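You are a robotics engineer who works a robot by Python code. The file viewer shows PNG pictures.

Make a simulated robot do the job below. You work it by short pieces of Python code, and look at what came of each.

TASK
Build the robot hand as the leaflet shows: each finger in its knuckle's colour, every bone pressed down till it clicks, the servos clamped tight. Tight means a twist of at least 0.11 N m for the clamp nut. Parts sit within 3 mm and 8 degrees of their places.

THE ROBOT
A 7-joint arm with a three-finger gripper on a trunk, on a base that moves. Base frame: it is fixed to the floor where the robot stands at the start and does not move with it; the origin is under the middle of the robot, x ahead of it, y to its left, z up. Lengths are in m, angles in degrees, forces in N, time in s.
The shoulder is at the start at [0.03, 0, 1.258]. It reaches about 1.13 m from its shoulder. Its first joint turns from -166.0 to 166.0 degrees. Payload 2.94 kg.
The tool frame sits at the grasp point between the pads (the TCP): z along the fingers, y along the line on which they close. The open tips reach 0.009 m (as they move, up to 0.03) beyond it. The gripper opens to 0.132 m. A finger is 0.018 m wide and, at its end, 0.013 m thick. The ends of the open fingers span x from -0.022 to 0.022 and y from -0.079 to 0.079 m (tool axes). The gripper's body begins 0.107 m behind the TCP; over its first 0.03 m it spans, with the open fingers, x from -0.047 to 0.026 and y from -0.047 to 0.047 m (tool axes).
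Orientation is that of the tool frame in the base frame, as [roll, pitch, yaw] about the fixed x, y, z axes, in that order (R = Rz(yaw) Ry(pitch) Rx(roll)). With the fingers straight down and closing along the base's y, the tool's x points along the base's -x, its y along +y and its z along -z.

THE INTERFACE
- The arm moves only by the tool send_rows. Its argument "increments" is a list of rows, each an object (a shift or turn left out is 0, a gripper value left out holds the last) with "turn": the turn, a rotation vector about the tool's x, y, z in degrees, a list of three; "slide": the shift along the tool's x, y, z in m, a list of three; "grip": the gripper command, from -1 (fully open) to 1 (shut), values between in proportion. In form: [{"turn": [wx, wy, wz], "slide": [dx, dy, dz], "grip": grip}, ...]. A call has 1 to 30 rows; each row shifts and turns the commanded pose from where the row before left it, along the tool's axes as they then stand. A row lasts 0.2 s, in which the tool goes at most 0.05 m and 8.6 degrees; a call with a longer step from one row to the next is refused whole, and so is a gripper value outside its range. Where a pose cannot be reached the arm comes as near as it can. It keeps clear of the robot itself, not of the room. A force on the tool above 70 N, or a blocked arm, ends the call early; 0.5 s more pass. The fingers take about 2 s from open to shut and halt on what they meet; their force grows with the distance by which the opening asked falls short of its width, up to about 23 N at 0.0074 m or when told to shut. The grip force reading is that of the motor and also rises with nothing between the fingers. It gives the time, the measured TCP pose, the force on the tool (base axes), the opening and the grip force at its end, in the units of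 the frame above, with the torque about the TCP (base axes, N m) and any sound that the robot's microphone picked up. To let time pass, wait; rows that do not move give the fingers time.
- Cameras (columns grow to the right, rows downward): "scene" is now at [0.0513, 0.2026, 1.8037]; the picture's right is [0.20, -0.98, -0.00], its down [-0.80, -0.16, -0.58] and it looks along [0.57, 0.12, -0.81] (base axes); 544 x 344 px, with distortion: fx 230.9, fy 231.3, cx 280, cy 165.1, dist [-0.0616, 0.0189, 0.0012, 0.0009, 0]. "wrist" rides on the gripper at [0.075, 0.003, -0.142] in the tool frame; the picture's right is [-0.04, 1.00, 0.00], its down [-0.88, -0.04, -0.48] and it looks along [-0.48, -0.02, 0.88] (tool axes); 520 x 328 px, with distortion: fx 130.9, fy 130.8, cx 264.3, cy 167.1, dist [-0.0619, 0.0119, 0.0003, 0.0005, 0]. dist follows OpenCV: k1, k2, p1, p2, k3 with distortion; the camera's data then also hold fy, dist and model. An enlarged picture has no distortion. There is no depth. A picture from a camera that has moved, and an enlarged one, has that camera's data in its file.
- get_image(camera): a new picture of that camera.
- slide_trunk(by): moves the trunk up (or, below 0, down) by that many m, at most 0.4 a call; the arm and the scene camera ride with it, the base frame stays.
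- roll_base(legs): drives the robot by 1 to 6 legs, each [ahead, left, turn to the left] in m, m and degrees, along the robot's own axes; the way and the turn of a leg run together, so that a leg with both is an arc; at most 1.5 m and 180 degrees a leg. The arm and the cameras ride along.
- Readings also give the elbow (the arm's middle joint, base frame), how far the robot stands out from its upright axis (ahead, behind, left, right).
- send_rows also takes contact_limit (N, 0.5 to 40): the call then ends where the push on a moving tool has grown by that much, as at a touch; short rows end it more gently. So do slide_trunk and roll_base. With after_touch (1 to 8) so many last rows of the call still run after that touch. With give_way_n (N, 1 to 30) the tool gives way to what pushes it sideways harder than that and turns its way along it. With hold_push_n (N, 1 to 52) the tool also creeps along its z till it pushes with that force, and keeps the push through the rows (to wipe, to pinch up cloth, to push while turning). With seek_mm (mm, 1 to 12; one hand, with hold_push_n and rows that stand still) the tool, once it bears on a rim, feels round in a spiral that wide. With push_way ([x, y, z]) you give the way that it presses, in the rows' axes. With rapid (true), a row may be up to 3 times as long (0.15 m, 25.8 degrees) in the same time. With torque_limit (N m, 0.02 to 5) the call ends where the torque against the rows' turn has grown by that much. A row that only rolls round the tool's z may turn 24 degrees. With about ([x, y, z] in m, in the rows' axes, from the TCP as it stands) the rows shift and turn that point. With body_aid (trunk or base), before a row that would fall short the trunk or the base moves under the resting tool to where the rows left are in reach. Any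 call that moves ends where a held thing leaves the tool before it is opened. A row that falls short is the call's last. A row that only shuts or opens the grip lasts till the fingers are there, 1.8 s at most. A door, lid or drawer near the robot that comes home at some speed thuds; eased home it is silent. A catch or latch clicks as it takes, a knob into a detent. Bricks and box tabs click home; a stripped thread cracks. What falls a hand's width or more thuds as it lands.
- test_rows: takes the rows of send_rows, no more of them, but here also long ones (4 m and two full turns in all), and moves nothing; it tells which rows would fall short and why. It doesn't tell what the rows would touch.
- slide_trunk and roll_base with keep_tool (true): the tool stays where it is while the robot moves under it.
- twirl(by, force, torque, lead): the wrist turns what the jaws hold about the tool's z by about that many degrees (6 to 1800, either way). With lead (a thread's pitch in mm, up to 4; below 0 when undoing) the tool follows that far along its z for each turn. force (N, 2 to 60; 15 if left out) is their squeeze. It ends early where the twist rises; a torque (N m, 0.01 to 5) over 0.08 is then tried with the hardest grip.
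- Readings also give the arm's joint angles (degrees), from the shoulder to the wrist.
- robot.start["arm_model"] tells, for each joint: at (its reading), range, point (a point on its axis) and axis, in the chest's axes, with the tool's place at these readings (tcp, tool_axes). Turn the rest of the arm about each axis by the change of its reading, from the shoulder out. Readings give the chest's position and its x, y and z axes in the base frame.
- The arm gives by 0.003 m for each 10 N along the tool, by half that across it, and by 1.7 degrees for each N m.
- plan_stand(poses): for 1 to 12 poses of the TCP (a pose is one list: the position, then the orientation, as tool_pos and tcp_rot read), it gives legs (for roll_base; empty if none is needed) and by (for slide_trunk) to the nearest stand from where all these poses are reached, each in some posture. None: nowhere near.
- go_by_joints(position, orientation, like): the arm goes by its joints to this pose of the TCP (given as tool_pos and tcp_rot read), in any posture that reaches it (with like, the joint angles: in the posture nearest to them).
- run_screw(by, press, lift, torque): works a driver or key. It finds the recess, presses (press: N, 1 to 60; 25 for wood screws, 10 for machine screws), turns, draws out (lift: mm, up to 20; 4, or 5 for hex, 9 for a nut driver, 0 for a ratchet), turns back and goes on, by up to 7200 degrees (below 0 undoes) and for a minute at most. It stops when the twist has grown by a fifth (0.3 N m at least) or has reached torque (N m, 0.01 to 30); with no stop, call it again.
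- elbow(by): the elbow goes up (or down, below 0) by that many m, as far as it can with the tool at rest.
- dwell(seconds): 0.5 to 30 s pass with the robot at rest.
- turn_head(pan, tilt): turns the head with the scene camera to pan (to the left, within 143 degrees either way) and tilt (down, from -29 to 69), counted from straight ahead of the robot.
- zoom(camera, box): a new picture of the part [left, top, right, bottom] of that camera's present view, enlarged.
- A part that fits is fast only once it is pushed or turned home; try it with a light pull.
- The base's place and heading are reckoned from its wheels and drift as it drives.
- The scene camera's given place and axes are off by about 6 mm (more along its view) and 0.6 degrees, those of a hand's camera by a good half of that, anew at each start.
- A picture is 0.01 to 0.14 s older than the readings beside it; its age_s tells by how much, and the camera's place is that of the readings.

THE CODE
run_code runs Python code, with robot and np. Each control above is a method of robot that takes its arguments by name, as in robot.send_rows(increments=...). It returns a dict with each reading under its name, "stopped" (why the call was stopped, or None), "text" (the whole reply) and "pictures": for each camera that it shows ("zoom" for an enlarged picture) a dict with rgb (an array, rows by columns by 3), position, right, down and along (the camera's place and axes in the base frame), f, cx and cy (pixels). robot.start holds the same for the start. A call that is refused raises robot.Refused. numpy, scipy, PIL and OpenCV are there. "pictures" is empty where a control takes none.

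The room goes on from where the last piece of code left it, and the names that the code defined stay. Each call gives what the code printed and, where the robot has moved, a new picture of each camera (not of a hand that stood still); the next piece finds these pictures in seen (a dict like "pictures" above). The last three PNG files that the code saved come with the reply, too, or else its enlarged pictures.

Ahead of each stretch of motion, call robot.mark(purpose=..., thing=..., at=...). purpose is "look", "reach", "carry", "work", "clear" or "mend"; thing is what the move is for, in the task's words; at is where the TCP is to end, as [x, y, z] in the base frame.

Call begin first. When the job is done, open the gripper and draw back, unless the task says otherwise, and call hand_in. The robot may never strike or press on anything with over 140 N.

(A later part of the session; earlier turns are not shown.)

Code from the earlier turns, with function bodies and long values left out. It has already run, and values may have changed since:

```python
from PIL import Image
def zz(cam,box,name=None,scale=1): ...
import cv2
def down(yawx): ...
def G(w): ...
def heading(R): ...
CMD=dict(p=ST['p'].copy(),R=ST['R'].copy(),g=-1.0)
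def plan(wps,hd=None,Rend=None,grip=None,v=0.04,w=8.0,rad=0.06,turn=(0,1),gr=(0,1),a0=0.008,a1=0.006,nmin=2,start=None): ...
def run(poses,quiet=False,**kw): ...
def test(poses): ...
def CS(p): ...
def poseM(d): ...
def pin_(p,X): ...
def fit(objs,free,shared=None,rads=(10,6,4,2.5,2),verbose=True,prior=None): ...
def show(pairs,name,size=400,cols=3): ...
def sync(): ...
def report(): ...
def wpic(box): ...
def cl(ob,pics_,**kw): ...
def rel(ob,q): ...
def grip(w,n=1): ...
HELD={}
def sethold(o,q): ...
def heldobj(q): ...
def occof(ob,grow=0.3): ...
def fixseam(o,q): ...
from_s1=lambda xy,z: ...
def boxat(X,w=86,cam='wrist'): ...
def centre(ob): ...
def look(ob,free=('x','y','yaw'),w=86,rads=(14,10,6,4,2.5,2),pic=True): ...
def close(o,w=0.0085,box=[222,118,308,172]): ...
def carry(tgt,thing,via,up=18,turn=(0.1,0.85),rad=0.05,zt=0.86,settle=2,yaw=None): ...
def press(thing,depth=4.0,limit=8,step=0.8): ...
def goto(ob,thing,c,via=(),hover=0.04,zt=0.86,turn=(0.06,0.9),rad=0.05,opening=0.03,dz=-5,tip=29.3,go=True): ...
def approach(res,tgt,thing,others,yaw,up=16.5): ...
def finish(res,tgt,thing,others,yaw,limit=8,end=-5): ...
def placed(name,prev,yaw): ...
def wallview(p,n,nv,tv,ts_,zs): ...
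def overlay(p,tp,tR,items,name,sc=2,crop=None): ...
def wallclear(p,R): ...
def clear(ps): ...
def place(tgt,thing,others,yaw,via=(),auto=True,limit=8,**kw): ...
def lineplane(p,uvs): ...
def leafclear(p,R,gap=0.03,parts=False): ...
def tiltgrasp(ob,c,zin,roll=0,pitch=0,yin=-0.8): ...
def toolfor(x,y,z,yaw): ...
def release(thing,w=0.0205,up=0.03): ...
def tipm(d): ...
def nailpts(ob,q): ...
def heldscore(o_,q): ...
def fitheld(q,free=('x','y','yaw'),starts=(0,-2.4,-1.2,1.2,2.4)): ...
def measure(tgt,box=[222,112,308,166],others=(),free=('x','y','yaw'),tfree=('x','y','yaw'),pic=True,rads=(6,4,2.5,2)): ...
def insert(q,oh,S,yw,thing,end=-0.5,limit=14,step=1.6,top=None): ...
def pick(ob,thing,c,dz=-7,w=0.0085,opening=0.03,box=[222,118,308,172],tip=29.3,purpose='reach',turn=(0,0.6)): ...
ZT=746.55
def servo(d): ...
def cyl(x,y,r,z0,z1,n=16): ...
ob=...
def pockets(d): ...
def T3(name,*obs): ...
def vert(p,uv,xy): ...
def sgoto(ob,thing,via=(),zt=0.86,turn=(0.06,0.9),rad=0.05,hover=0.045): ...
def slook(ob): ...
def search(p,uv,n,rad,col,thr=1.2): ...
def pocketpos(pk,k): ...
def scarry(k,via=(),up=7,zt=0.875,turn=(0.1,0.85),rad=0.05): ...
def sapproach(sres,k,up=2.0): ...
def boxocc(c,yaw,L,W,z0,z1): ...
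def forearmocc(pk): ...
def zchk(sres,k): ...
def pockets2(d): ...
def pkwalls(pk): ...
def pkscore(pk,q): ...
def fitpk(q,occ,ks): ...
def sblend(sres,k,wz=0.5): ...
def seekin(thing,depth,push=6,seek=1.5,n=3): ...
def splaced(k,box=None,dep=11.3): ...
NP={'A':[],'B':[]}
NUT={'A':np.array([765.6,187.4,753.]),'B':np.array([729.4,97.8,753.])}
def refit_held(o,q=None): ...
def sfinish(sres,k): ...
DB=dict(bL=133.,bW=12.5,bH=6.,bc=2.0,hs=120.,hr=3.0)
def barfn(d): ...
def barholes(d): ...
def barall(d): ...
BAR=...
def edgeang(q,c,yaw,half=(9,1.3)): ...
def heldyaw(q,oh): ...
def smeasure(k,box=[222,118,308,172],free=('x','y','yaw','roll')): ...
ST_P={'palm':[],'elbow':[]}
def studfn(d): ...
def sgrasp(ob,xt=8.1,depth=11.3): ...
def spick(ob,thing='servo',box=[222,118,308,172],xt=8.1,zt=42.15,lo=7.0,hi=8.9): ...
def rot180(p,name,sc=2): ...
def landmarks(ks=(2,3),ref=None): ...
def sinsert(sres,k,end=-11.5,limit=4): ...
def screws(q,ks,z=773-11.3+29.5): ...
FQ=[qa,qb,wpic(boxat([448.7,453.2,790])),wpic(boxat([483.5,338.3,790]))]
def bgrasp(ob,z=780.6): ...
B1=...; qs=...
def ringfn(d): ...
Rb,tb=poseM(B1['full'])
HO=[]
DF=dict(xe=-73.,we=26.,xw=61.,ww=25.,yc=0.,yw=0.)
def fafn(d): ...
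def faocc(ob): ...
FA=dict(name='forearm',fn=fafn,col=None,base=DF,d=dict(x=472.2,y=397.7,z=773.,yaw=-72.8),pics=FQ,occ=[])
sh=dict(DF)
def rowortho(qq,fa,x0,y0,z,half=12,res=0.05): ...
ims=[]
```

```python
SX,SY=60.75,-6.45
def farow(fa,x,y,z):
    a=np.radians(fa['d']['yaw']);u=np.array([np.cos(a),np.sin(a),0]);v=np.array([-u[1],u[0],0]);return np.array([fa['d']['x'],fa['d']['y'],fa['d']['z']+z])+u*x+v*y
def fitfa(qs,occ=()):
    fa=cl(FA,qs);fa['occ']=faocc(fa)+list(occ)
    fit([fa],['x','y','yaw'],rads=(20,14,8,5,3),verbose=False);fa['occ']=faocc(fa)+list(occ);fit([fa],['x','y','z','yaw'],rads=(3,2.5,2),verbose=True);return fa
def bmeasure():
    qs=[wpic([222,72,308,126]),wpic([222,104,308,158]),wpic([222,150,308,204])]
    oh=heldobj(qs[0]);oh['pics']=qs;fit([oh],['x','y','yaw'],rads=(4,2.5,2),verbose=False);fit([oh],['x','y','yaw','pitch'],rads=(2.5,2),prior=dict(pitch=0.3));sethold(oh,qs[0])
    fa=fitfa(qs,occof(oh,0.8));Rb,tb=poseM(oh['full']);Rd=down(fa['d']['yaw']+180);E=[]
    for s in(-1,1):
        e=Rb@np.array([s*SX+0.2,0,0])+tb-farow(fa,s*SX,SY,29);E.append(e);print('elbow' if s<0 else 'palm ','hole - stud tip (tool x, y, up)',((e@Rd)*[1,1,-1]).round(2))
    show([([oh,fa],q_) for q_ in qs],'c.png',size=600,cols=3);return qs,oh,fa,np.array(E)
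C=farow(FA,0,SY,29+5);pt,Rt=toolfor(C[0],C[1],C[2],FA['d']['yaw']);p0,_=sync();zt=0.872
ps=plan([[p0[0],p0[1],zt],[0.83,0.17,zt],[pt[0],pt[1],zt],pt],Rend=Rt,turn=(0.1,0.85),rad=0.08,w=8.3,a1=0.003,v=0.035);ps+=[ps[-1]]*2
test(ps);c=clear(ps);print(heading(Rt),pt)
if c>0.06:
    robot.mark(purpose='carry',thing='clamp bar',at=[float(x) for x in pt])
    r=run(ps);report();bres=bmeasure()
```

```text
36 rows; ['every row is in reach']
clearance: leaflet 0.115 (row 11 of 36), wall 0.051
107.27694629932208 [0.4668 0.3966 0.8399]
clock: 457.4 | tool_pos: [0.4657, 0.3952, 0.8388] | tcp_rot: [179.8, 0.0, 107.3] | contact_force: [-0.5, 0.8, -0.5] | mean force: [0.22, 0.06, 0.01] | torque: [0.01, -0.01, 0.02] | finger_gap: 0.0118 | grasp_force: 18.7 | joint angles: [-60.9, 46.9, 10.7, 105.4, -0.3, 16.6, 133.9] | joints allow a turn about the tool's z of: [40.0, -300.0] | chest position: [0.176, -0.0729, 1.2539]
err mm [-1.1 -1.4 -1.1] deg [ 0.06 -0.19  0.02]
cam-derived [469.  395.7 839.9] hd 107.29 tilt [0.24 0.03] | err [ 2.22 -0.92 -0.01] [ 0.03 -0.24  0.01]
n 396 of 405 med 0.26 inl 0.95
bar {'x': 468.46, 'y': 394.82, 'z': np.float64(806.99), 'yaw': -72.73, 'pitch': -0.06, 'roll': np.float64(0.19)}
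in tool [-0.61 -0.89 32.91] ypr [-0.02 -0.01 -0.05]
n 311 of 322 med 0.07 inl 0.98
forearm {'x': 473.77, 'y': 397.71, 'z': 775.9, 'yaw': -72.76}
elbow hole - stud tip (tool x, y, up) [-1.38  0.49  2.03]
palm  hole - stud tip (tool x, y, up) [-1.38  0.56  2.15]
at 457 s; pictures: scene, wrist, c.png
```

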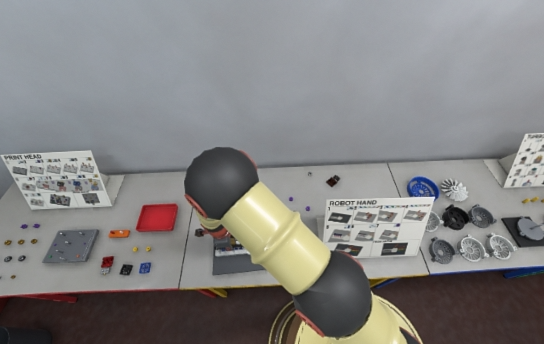

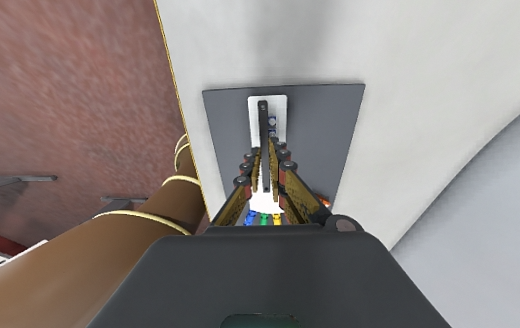

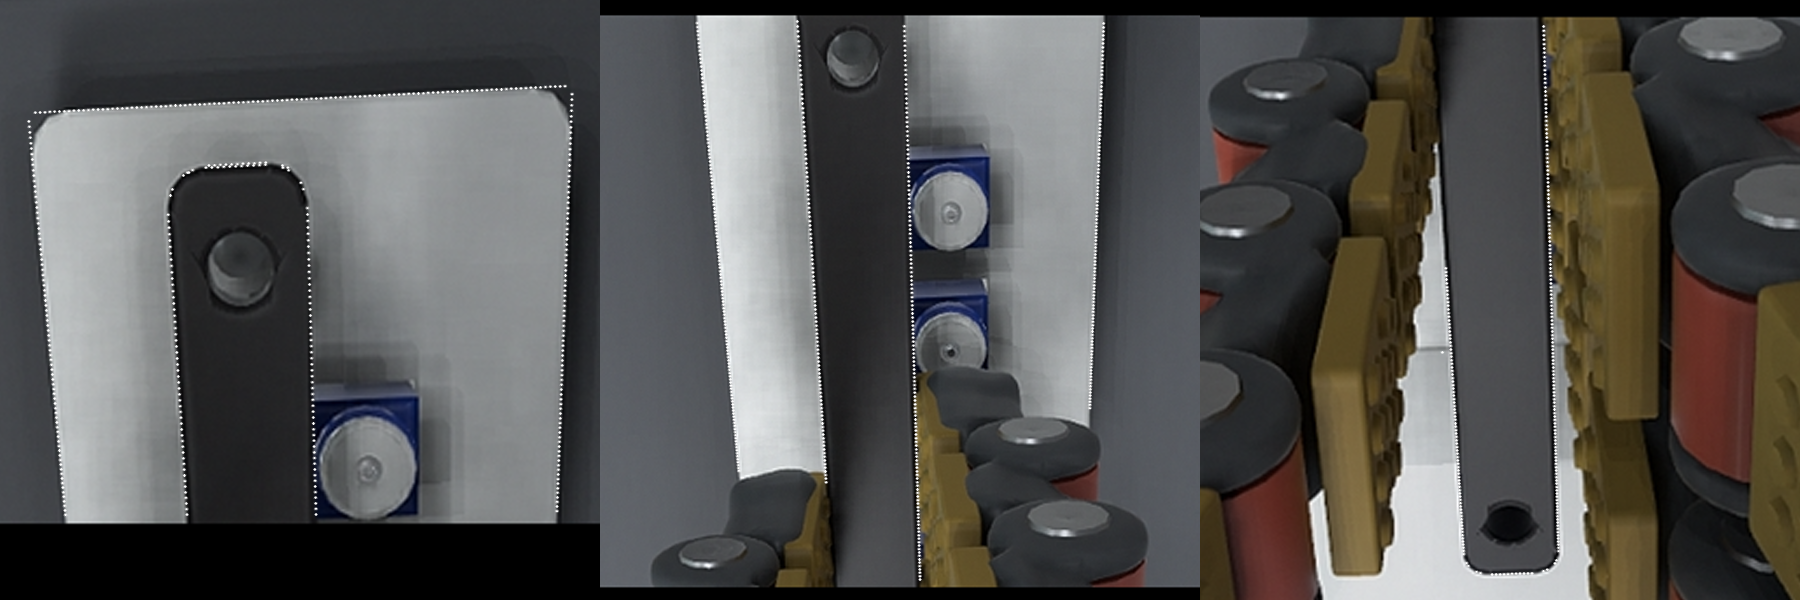

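```python
qs,oh,fa,E=bres;p0,R0=qs[0]['tp'],qs[0]['tR'];CMD.update(p=p0.copy(),R=R0.copy())
e=E.mean(0);p1=p0-np.r_[e[:2],1.5]*0.001
robot.mark(purpose='carry',thing='clamp bar',at=[float(x) for x in p1-[0,0,0.013]])
r=run([(p0+(p1-p0)*0.6,R0,CMD['g']),(p1,R0,CMD['g'])],quiet=True);print(r['contact_force'],r['tool_pos'])
bres=bmeasure()
```

```text
err mm [-2.6 -1.8 -0.8] deg [0.03 0.05 0.01]
[0.0, 0.1, -0.3] [0.4655, 0.395, 0.8376]
n 401 of 405 med 0.24 inl 0.95
bar {'x': 467.16, 'y': 395.0, 'z': np.float64(805.51), 'yaw': -72.72, 'pitch': -0.0, 'roll': np.float64(0.3)}
in tool [-0.6  -0.88 32.91] ypr [-0.02 -0.02 -0.05]
n 310 of 321 med 0.08 inl 0.98
forearm {'x': 473.38, 'y': 397.35, 'z': 775.89, 'yaw': -72.77}
elbow hole - stud tip (tool x, y, up) [-0.6  -0.23  0.62]
palm  hole - stud tip (tool x, y, up) [-0.6  -0.14  0.63]
at 458 s; pictures: scene, wrist, c.png
```

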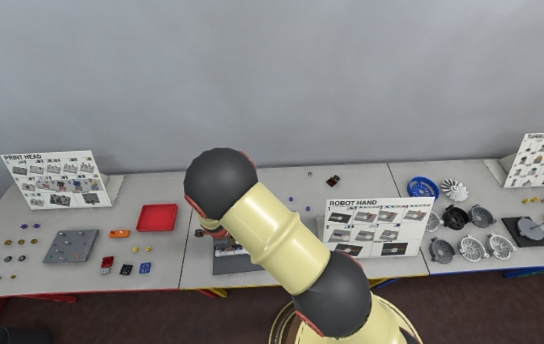

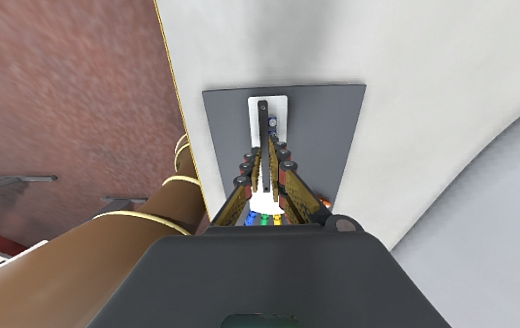

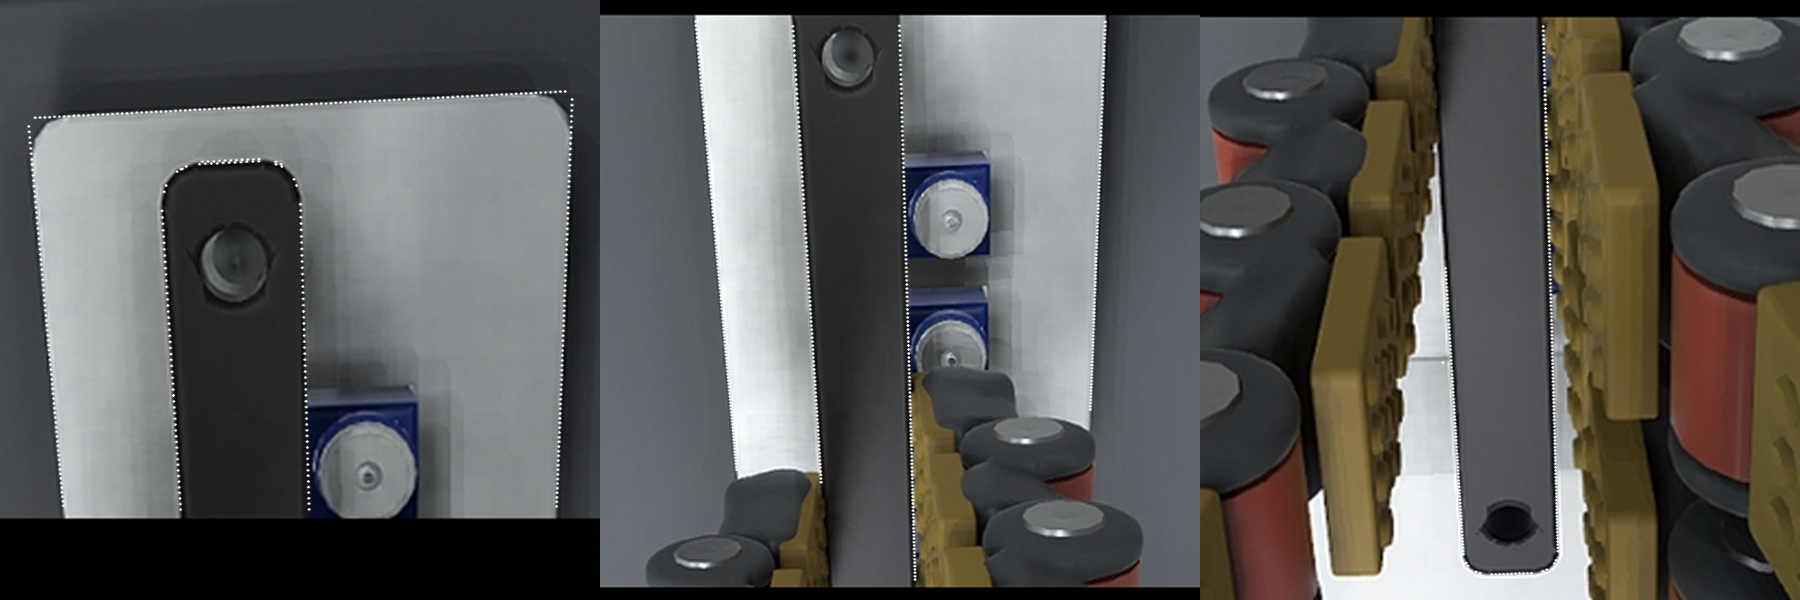

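```python
qs,oh,fa,E=bres;p0,R0=qs[0]['tp'],qs[0]['tR'];CMD.update(p=p0.copy(),R=R0.copy());z0=r['tool_pos'][2]
e=E.mean(0);p1=p0-np.r_[e[:2]*0.7,0]*0.001
ps=[(p1-[0,0,0.0003],R0,CMD['g'])]+[(p1-[0,0,0.0003+0.0015*j],R0,CMD['g']) for j in range(1,11)]
robot.mark(purpose='carry',thing='clamp bar',at=[float(x) for x in ps[-1][0]])
r=run(ps,contact_limit=4);print('went down',(z0-r['tool_pos'][2])*1000)
bres=bmeasure()
```

```text
clock: 460.5 | tool_pos: [0.4667, 0.3974, 0.8228] | tcp_rot: [179.8, 0.0, 107.3] | contact_force: [-0.2, -0.5, 1.6] | torque: [-0.01, 0.0, -0.05] | finger_gap: 0.0118 | grasp_force: 19.2 | joint angles: [-61.0, 48.5, 11.2, 104.1, -0.5, 15.7, 134.3] | joints allow a turn about the tool's z of: [40.0, -300.0] | chest position: [0.1759, -0.0729, 1.2539]
err mm [-0.9  1.2 -0.3] deg [-0.06  0.14 -0.  ]
went down 14.800000000000036
n 388 of 405 med 0.25 inl 0.96
bar {'x': 466.48, 'y': 395.99, 'z': np.float64(790.6), 'yaw': -72.76, 'pitch': -0.08, 'roll': np.float64(0.21)}
in tool [-0.61 -0.89 32.91] ypr [-0.02 -0.02 -0.05]
n 297 of 309 med 0.07 inl 0.98
forearm {'x': 472.01, 'y': 397.88, 'z': 775.09, 'yaw': -72.77}
elbow hole - stud tip (tool x, y, up) [ -0.37   0.6  -13.57]
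palm  hole - stud tip (tool x, y, up) [ -0.37   0.63 -13.4 ]
at 461 s; pictures: scene, wrist, c.png
```

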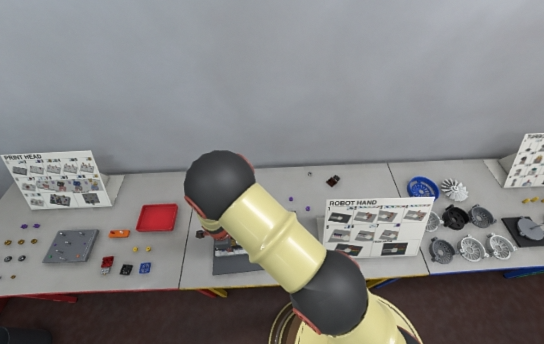

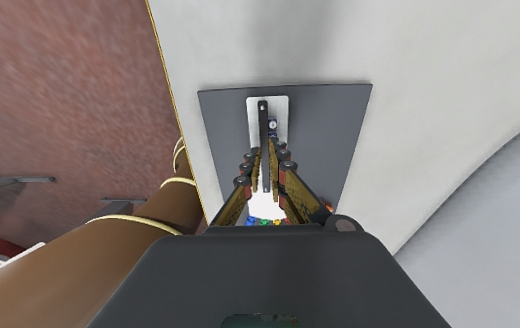

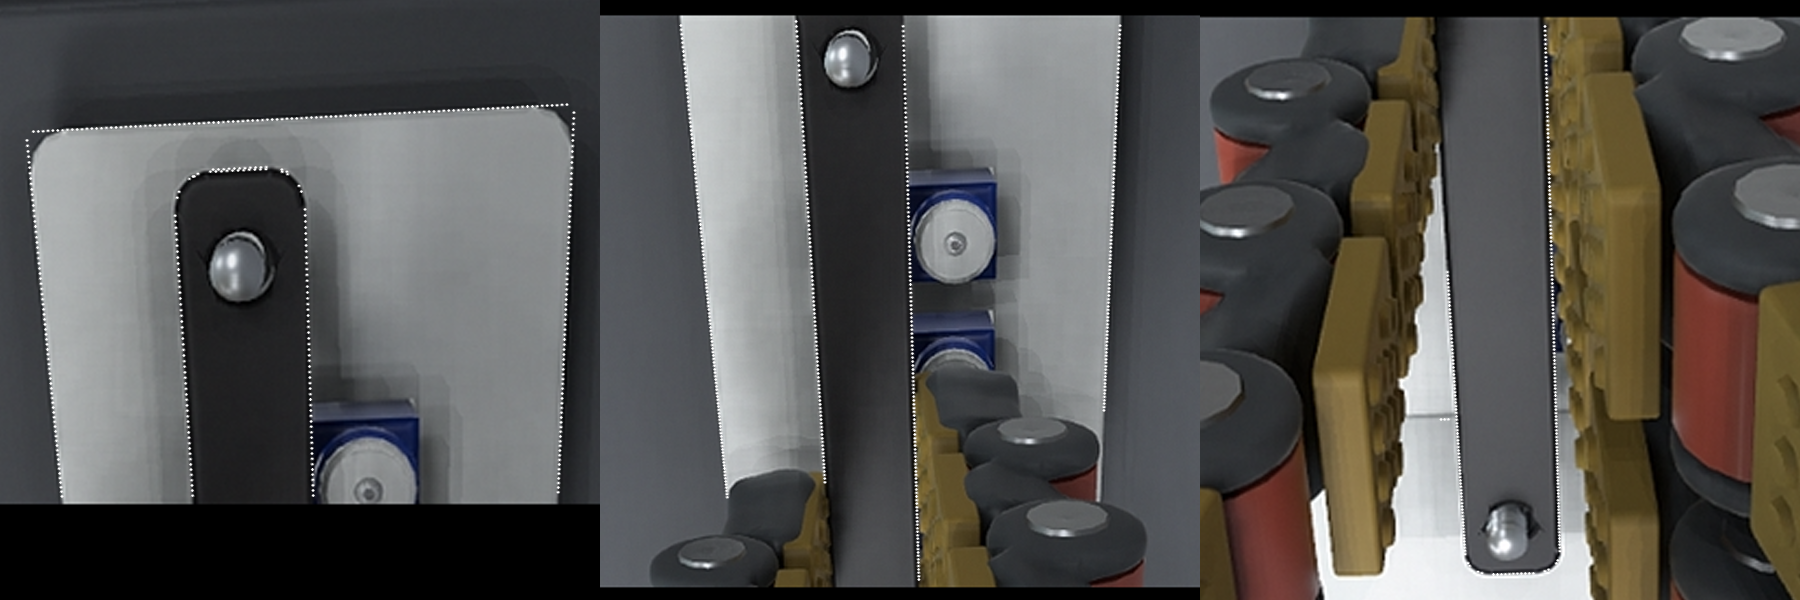

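```python
r=release('clamp bar',w=0.019,up=0.03)
qs=[wpic([222,72,308,126]),wpic([222,104,308,158]),wpic([222,150,308,204])]
fa=fitfa(qs);C=farow(fa,0,SY,9.15);ob=cl(BAR,qs,x=C[0],y=C[1],z=C[2],yaw=fa['d']['yaw']);fit([ob],['x','y','yaw'],rads=(8,5,3,2),verbose=False);fit([ob],['x','y','z','yaw','pitch'],rads=(3,2,2))
print('bar - place',((np.array([ob['d'][n] for n in'xyz'])-C)@down(fa['d']['yaw']+180)*[1,1,-1]).round(2)) if True else None
show([([ob,fa],q_) for q_ in qs],'c.png',size=600,cols=3)
```

```text
err mm [ 0.3  0.8 -1.4] deg [0.04 0.07 0.04]
released; force [-0.1, 0.3, 0.3] gap 0.0195 []
n 409 of 442 med 0.08 inl 0.98
forearm {'x': 472.58, 'y': 397.61, 'z': 774.73, 'yaw': -72.68}
Traceback (most recent call last):
  File "code157", line 3, in <module>
    fa=fitfa(qs);C=farow(fa,0,SY,9.15);ob=cl(BAR,qs,x=C[0],y=C[1],z=C[2],yaw=fa['d']['yaw']);fit([ob],['x','y','yaw'],rads=(8,5,3,2),verbose=False);fit([ob],['x','y','z','yaw','pitch'],rads=(3,2,2))
                                                                                                                                                    ~~~^^^^^^^^^^^^^^^^^^^^^^^^^^^^^^^^^^^^^^^^^^^^^^^
  File "code20", line 94, in fit
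    fr=[ob.get('free',free) for ob in objs];ini=np.array([sh_d[k] for k in sh_n]+[ob['d'][k] for ob,f_ in zip(objs,fr) for k in f_],float)
                                                                                  ~~~~~~~^^^
KeyError: 'pitch'
at 462 s; pictures: scene, wrist, 973_zoom.png, 974_zoom.png, 975_zoom.png
```

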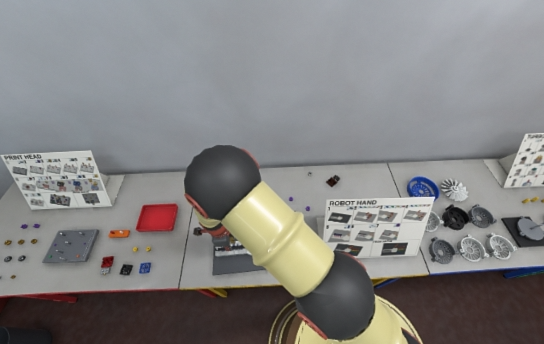

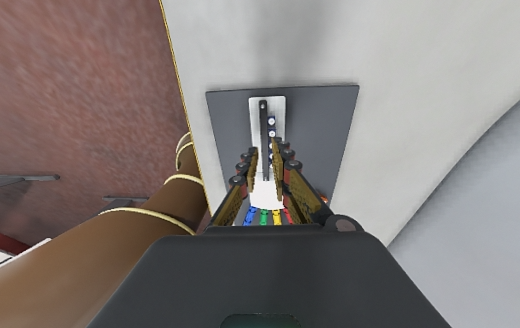

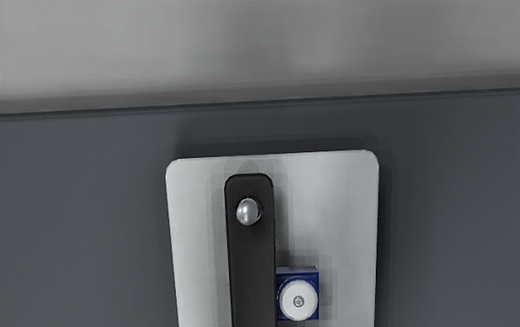

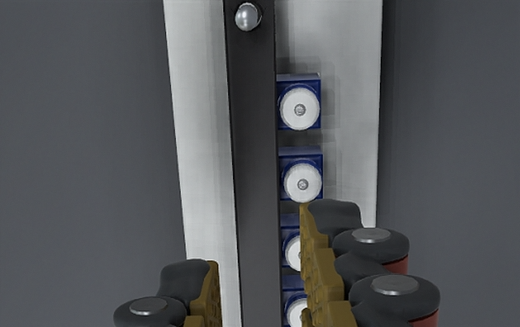

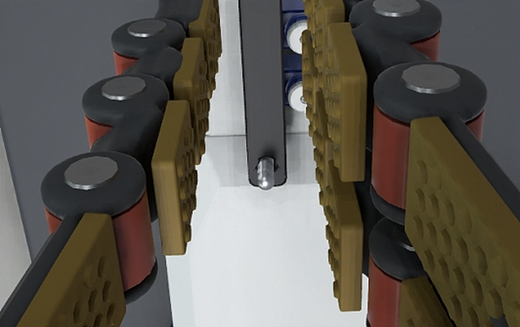

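```python
ob['d'].update(pitch=0.,roll=0.);fit([ob],['x','y','z','yaw'],rads=(3,2,2))
print('bar - place',((np.array([ob['d'][n] for n in'xyz'])-C)@down(fa['d']['yaw']+180)*[1,1,-1]).round(2))
show([([ob,fa],q_) for q_ in qs],'c.png',size=600,cols=3);BQ=qs;BQfa=fa;BARP=ob
DN=dict(nr=10.,nh=12.)
def nutfn(d): return [cyl(0,0,d['nr'],0,d['nh'],24)]
NU={}
for n in 'AB':
    NU[n]=[dict(name='nut'+n,fn=nutfn,col='purple',base=DN,d=dict(x=NUT[n][0],y=NUT[n][1],z=ZT,yaw=0.),pics=[q_],occ=[]) for q_ in NP[n]]
sh=dict(DN);fit(NU['A']+NU['B'],['x','y'],shared=(sh,['nr','nh']),rads=(10,6,4,3),prior=dict(nr=2,nh=3))
show([(o_,o_['pics'][0]) for o_ in NU['A']+NU['B']],'a.png',size=450,cols=2)
```

```text
n 474 of 479 med 0.26 inl 0.84
bar {'x': 467.02, 'y': 395.78, 'z': 784.88, 'yaw': -72.77, 'pitch': 0.0, 'roll': 0.0}
bar - place [-0.09  0.6   1.  ]
n 436 of 522 med 0.46 inl 0.89
{'nr': 10.29, 'nh': 10.05}
nutA {'x': 763.54, 'y': 188.01, 'z': 746.55, 'yaw': 0.0}
nutA {'x': 763.98, 'y': 187.44, 'z': 746.55, 'yaw': 0.0}
nutB {'x': 726.92, 'y': 97.66, 'z': 746.55, 'yaw': 0.0}
nutB {'x': 727.19, 'y': 97.15, 'z': 746.55, 'yaw': 0.0}
at 462 s; pictures: c.png, a.png
```

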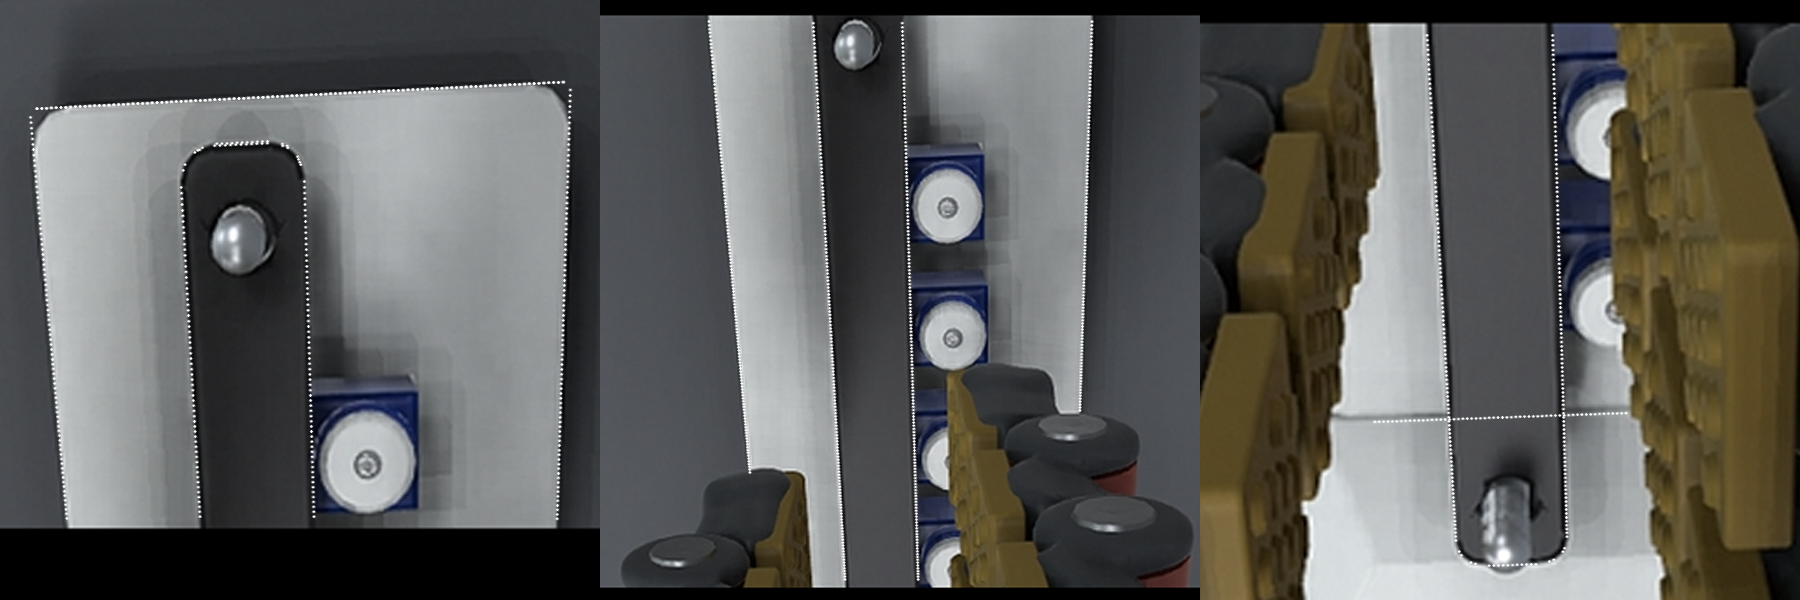

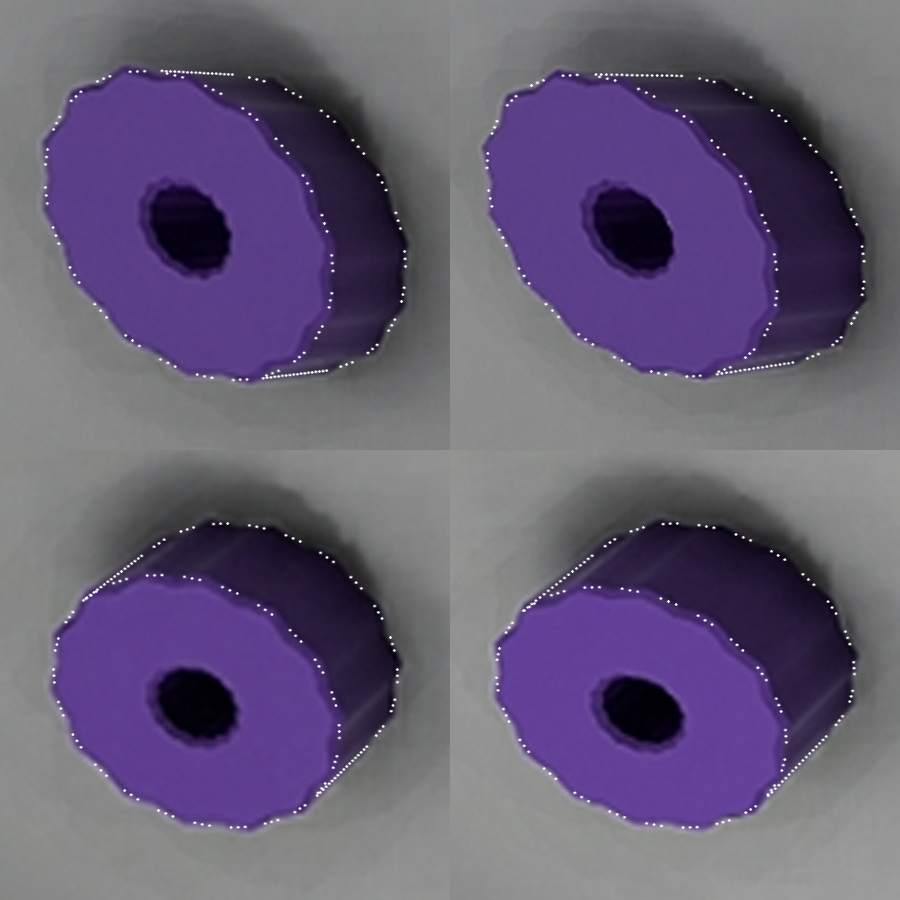

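```python
DN.update(nr=10.3,nh=10.05)
NUTS={'A':cl(NU['A'][1],[],x=763.8,y=187.7),'B':cl(NU['B'][1],[],x=727.1,y=97.4)}
for n in 'AB':
    d=NUTS[n]['d'];print(n,[(hd,round(min(v for k,v in leafclear(np.array([d['x'],d['y'],781.3])*0.001,down(hd),0.034,True).items() if k!='part'),3)) for hd in range(60,380,30)])
# far edge of the sloping band at the wrist, from two stored views
ims=[]
for qq,fa_ in((ST_P['palm'][0],cl(FA,[],x=471.44,y=396.57)),(FQ[3],FA),(BQ[2],BQfa)):
    im=rowortho(qq,fa_,75,0,0,half=24,res=0.1)
    for t in range(0,480,50):im[t,:12]=(255,0,0)
    ims.append(im);c=(qq['position']*1000-farow(fa_,0,0,0));a=np.radians(fa_['d']['yaw']);print('camera x,z in row frame',round(c[0]*np.cos(a)+c[1]*np.sin(a),1),round(c[2],1))
Image.fromarray(np.hstack(ims)).save('a.png')
```

```text
A [(60, 0.13), (90, 0.13), (120, 0.13), (150, 0.13), (180, 0.129), (210, 0.095), (240, 0.093), (270, 0.105), (300, 0.13), (330, 0.13), (360, 0.13)]
B [(60, 0.04), (90, 0.04), (120, 0.04), (150, 0.04), (180, 0.037), (210, 0.015), (240, 0.021), (270, 0.04), (300, 0.04), (330, 0.04), (360, 0.04)]
camera x,z in row frame -44.3 214.7
camera x,z in row frame -25.3 219.4
camera x,z in row frame -72.6 221.2
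at 462 s; pictures: a.png
```

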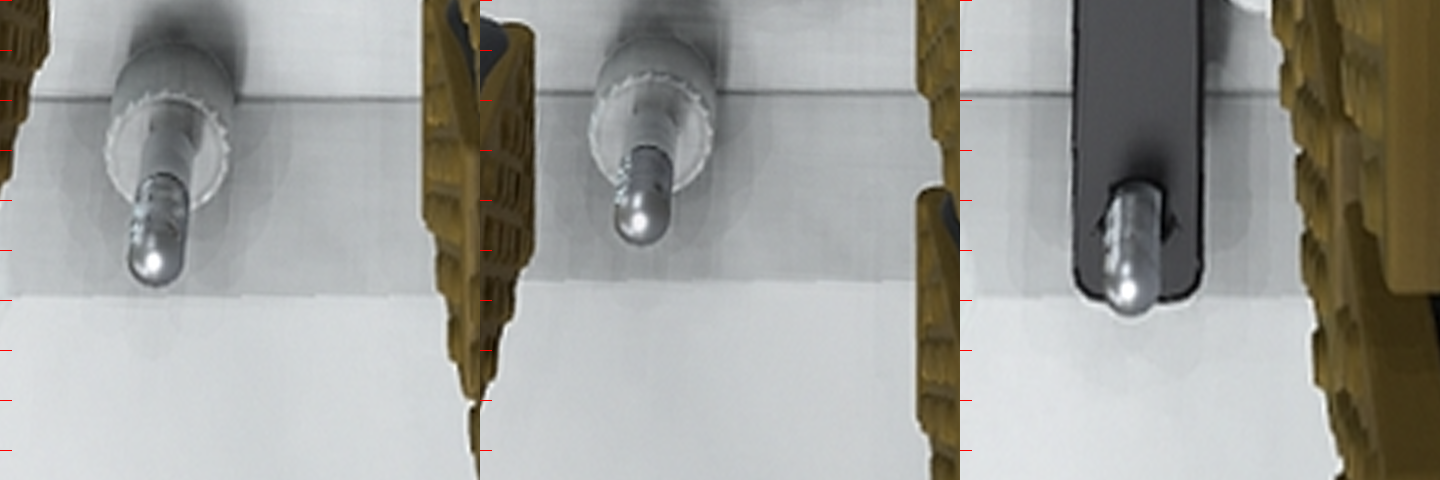

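```python
def ngrasp(ob,hd,z=781.35):
    d=ob['d'];R=down(hd);p=np.array([d['x'],d['y'],0])-R@np.array([0,-0.6,0]);p[2]=z;return p*0.001
def nlook(ob,box=None):
    q=wpic(box or boxat(centre(ob)));o=cl(ob,[q]);fit([o],['x','y'],rads=(20,14,10,6,4,3),verbose=False);print({k:round(v,2) for k,v in o['d'].items()},'in tool',rel(o,q)[0].round(2));show([(o,q)],'c.png',size=600);return o,q
def ngoto(ob,hd,via=(),zt=0.86,turn=(0.02,0.95),hover=0.03):
    pg=ngrasp(ob,hd);p0,_=sync();ph=pg+[0,0,hover]
    ps=plan([[p0[0],p0[1],max(zt,p0[2]+0.001)]]+list(via)+[[ph[0],ph[1],zt],ph],hd=hd,grip=G(0.034),turn=turn,gr=(0.2,0.5),rad=0.06,w=8.3,a1=0.005)
    test(ps);c=min(min(v for k,v in leafclear(p,R,0.034,True).items() if k!='part') for p,R,g in ps);print('leaflet',c)
    if c<0.03:print('not run');return
    robot.mark(purpose='reach',thing='clamp nut',at=[float(x) for x in pg])
    r=run(ps,quiet=True);report();return r
r=ngoto(NUTS['A'],240)
if r: NUTS['A'],q=nlook(NUTS['A'])
```

```text
23 rows; ['every row is in reach']
leaflet 0.0812
err mm [-0.9 -0.6 -0. ] deg [-0.05 -0.09  0.1 ]
cam-derived [762.8 186.8 811.7] hd 240.11 tilt [-0.03  0.07] | err [-0.45 -1.15  0.36] [0.07 0.03 0.11]
{'x': 766.24, 'y': 186.83, 'z': 746.55, 'yaw': 0.0} in tool [-1.63 -3.03 65.16]
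at 467 s; pictures: scene, wrist, c.png
```

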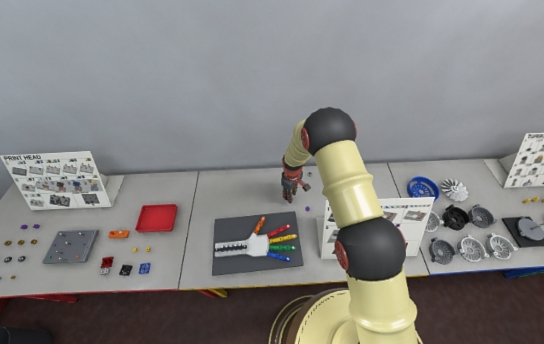

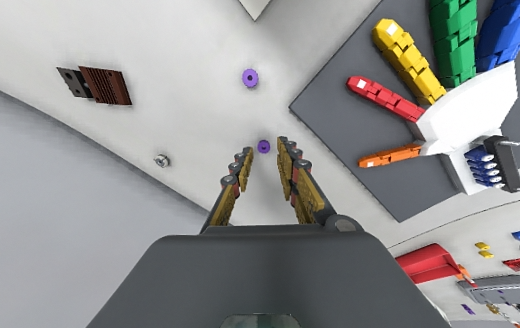

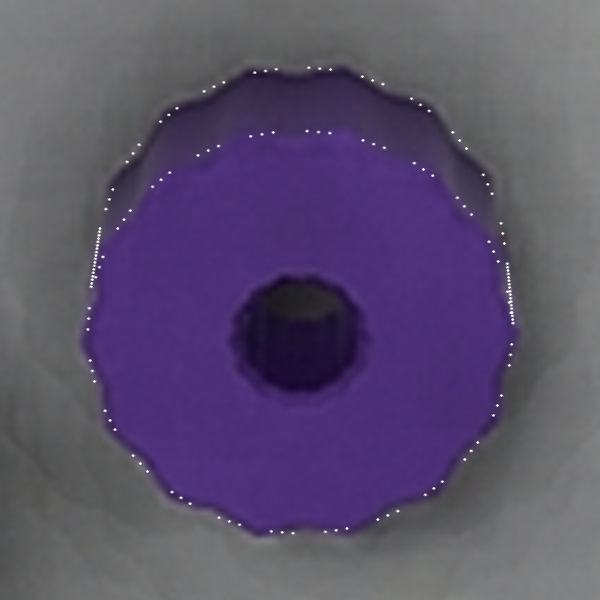

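```python
def npick(ob,hd,zt=34.7):
    pg=ngrasp(ob,hd);p0,_=sync()
    robot.mark(purpose='reach',thing='clamp nut',at=[float(x) for x in pg])
    r=run(plan([pg+[0,0,0.018],pg+[0,0,0.005]],hd=hd,turn=(0,0.5),a1=0.004,rad=0.012),quiet=True)
    o,q=nlook(ob,[222,124,308,178]);tl=rel(o,q)[0];d_=tl-[0,-0.6,zt]
    if np.abs(d_[:2]).max()>4 or not 1<d_[2]<9:print('odd');return
    CMD.update(p=q['tp'].copy(),R=q['tR'].copy());r=run(plan([q['tp']+q['tR']@d_*0.001],hd=hd,a0=0.0015,a1=0.001),quiet=True)
    o,q=nlook(o,[222,124,308,178]);tl=rel(o,q)[0];print('force',r['contact_force'])
    if abs(tl[0])>2 or abs(tl[2]-zt)>1.6:print('off');return
    grip(0.012);o,q=nlook(o,[222,124,308,178]);sethold(o,q);dz_=(tl[2]-HELD['tl'][2])/2;HELD['tl']=HELD['tl']+[-dz_*0.42,0,dz_];print(HELD['tl']);return o
o=npick(NUTS['A'],240)
```

```text
err mm [-1.4  1.1  1. ] deg [-0.05 -0.09  0.1 ]
{'x': 765.1, 'y': 185.79, 'z': 746.55, 'yaw': 0.0} in tool [ 0.36 -1.29 39.91]
err mm [-0.9  0.9 -0.3] deg [-0.05 -0.09  0.1 ]
{'x': 765.85, 'y': 188.26, 'z': 746.55, 'yaw': 0.0} in tool [-1.45 -0.35 35.9 ]
force [0.4, 0.5, 0.3]
clock: 471.4 | tool_pos: [0.7642, 0.1878, 0.7806] | tcp_rot: [-180.0, -0.3, -119.8] | contact_force: [-0.4, 1.1, 0.1] | mean force: [-0.04, -0.23, -0.06] | torque: [0.0, -0.01, 0.01] | finger_gap: 0.0191 | grasp_force: 22.4 | joint angles: [-25.3, 57.7, 11.3, 87.4, -0.1, 23.4, -34.7] | joints allow a turn about the tool's z of: [200.0, -140.0] | chest position: [0.1803, -0.0751, 1.2541]
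{'x': 765.88, 'y': 187.0, 'z': 746.55, 'yaw': 0.0} in tool [-0.48 -0.35 34.98]
in tool [-0.48 -0.35 34.98] ypr [-60.06  -0.14   0.03]
[-0.677  -0.3453 35.439 ]
at 471 s; pictures: scene, wrist, c.png
```

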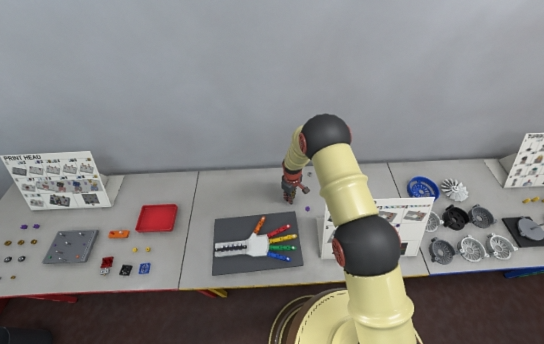

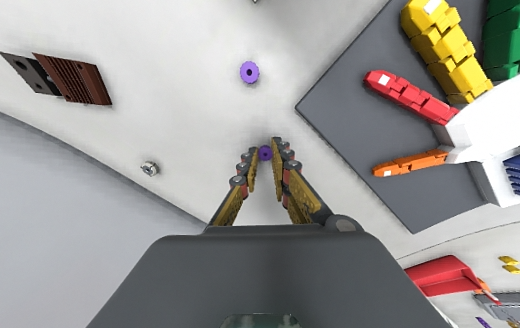

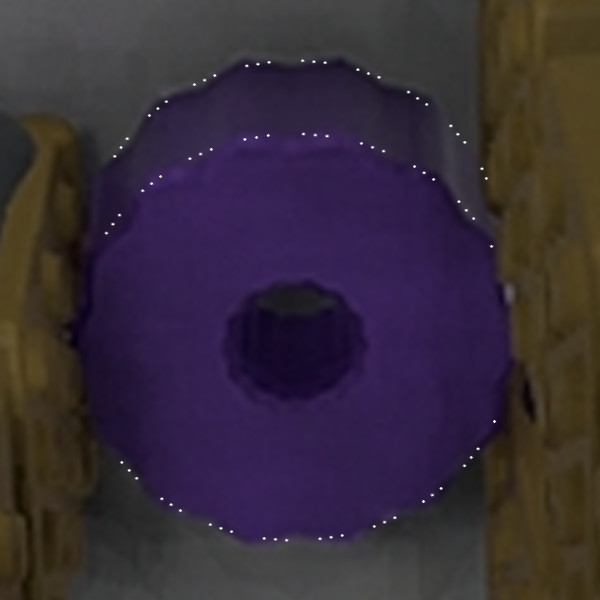

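```python
HELD['tl']=np.array([-0.15,-0.55,34.2])
FA['d'].update(x=472.5,y=397.7,z=774.0,yaw=-72.75)
def ncarry(s,hd,via=(),up=6,zt=0.868,turn=(0.08,0.92)):
    C=farow(FA,s*SX,SY,29+up);R=down(hd);pt=(C-R@HELD['tl'])*0.001;p0,_=sync()
    ps=plan([[p0[0],p0[1],zt]]+list(via)+[[pt[0],pt[1],zt],pt],hd=hd,turn=turn,rad=0.05,w=8.3,a1=0.003,v=0.035);ps+=[ps[-1]]*2
    test(ps);c=min(min(v for k,v in leafclear(p,R,0.022,True).items() if k!='part') for p,R,g in ps);print('leaflet',c)
    if c<0.03:print('not run');return
    robot.mark(purpose='carry',thing='clamp nut',at=[float(x) for x in pt])
    r=run(ps);report();return r
r=ncarry(-1,395)
p=zz('wrist',[222,124,308,178],'a.png',2);p=zz('wrist',[170,100,340,207],'b.png',2)
```

```text
32 rows; ['every row is in reach']
leaflet 0.0814
clock: 478.8 | tool_pos: [0.4474, 0.455, 0.8401] | tcp_rot: [179.9, 0.0, 34.6] | contact_force: [1.1, -0.4, 0.3] | mean force: [0.16, 0.12, 0.12] | torque: [0.03, -0.05, -0.01] | finger_gap: 0.0191 | grasp_force: 22.8 | joint angles: [-65.3, 49.3, 10.5, 97.5, -0.2, 22.4, -149.1] | joints allow a turn about the tool's z of: [320.0, -20.0] | chest position: [0.1752, -0.0719, 1.2548]
err mm [-1.4  1.6 -3.1] deg [-0.08 -0.06 -0.4 ]
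cam-derived [449.5 454.4 839.5] hd 34.58 tilt [-0.01 -0.14] | err [ 0.7   0.96 -3.73] [-0.14  0.01 -0.42]
at 479 s; pictures: scene, wrist, a.png, b.png
```

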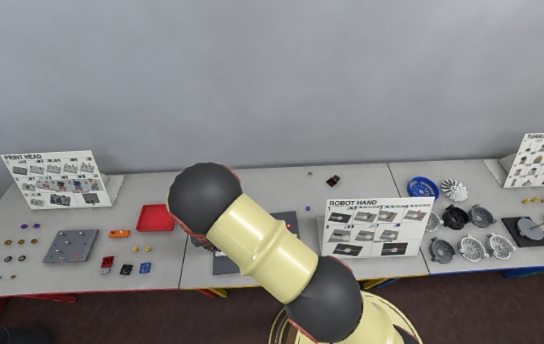

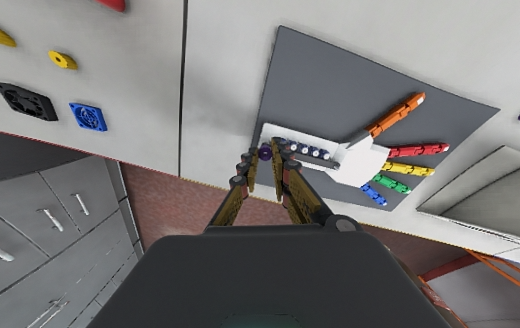

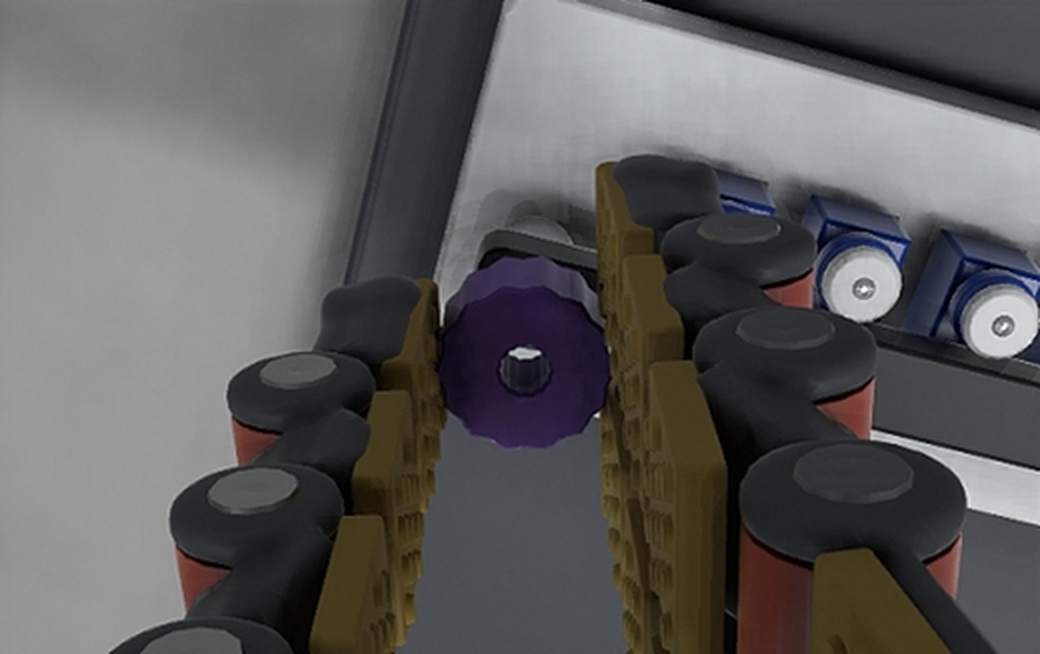

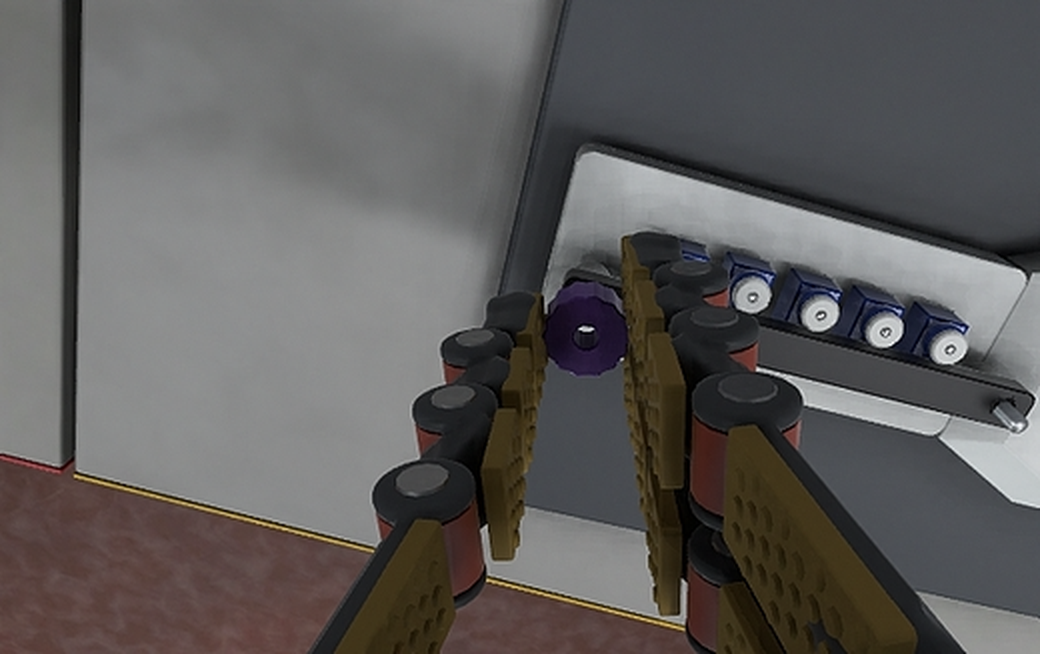

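```python
DC=dict(DF,bx=0.1,by=SY+0.5,bz=10.0)
def combfn(d):
    return fafn(d)+[barfn(DB)[0]+[d['bx'],d['by'],d['bz']]]
def faocc2(ob):
    d={**ob['base'],**ob['d']};a=np.radians(d['yaw']);u=np.array([np.cos(a),np.sin(a)]);v=np.array([-u[1],u[0]]);c=np.array([d['x'],d['y']])
    out=[boxocc(c+u*(d['xw']+8),d['yaw'],22,80,d['z']-1,d['z']+1)]+[boxocc(c+u*d['xe']+s*v*d['we'],d['yaw'],10,10,d['z']-1,d['z']+1) for s in(1,-1)]
    for k in range(5):
        out.append(boxocc(c+u*(k-2)*19.2,d['yaw'],13.5,24.5,d['z'],d['z']+9.5));out.append(boxocc(c+u*(k-2)*19.2+v*6.3,d['yaw'],12.5,12,d['z'],d['z']+18.5))
    return out
def fitcomb(qs,occ=(),z=True):
    fa=cl(FA,qs);fa.update(fn=combfn,base=DC)
    for rads,fr in(((20,14,8),['x','y']),((6,4,3),['x','y','yaw']),((3,2.5,2),['x','y','z','yaw'] if z else ['x','y','yaw'])):
        fa['occ']=faocc2(fa)+list(occ);fit([fa],fr,rads=rads,verbose=rads[-1]==2)
    return fa
def fatiles(s):
    return [wpic(boxat(farow(FA,x,0,8))) for x in(-52,0,50)]
def nmeasure(s,others=()):
    qs=fatiles(s);qn=wpic([222,124,308,178]);oh=heldobj(qn);fit([oh],['x','y'],rads=(4,3,2.5),verbose=False);tl=rel(oh,qn)[0];print('nut in tool',tl.round(2))
    fa=fitcomb(qs,occof(oh,1.0)+sum([occof(o_,1.0) for o_ in others],[]));S=farow(fa,s*SX,SY,29);e=np.array([oh['d'][n] for n in'xyz'])-S
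    print('nut - stud tip (tool x,y,up)',((e@qn['tR'])*[1,1,-1]).round(2));show([([oh,fa],q_) for q_ in qs],'c.png',size=600,cols=3);return qn,oh,fa,e
nres=nmeasure(-1)
fa0=fitcomb(nres[2]['pics'],occof(nres[1],1.0),z=False);print('z fixed',(((np.array([nres[1]['d'][n] for n in'xyz'])-farow(fa0,-SX,SY,29))@nres[0]['tR'])*[1,1,-1]).round(2))
```

```text
nut in tool [-0.21 -0.42 34.2 ]
n 1582 of 1601 med 0.16 inl 0.89
forearm {'x': 473.0, 'y': 397.93, 'z': 774.37, 'yaw': -72.83}
nut - stud tip (tool x,y,up) [ 0.38 -0.31  1.9 ]
n 1589 of 1608 med 0.18 inl 0.94
forearm {'x': 472.95, 'y': 397.89, 'z': 774.0, 'yaw': -72.83}
z fixed [ 0.44 -0.32  2.27]
at 479 s; pictures: c.png
```

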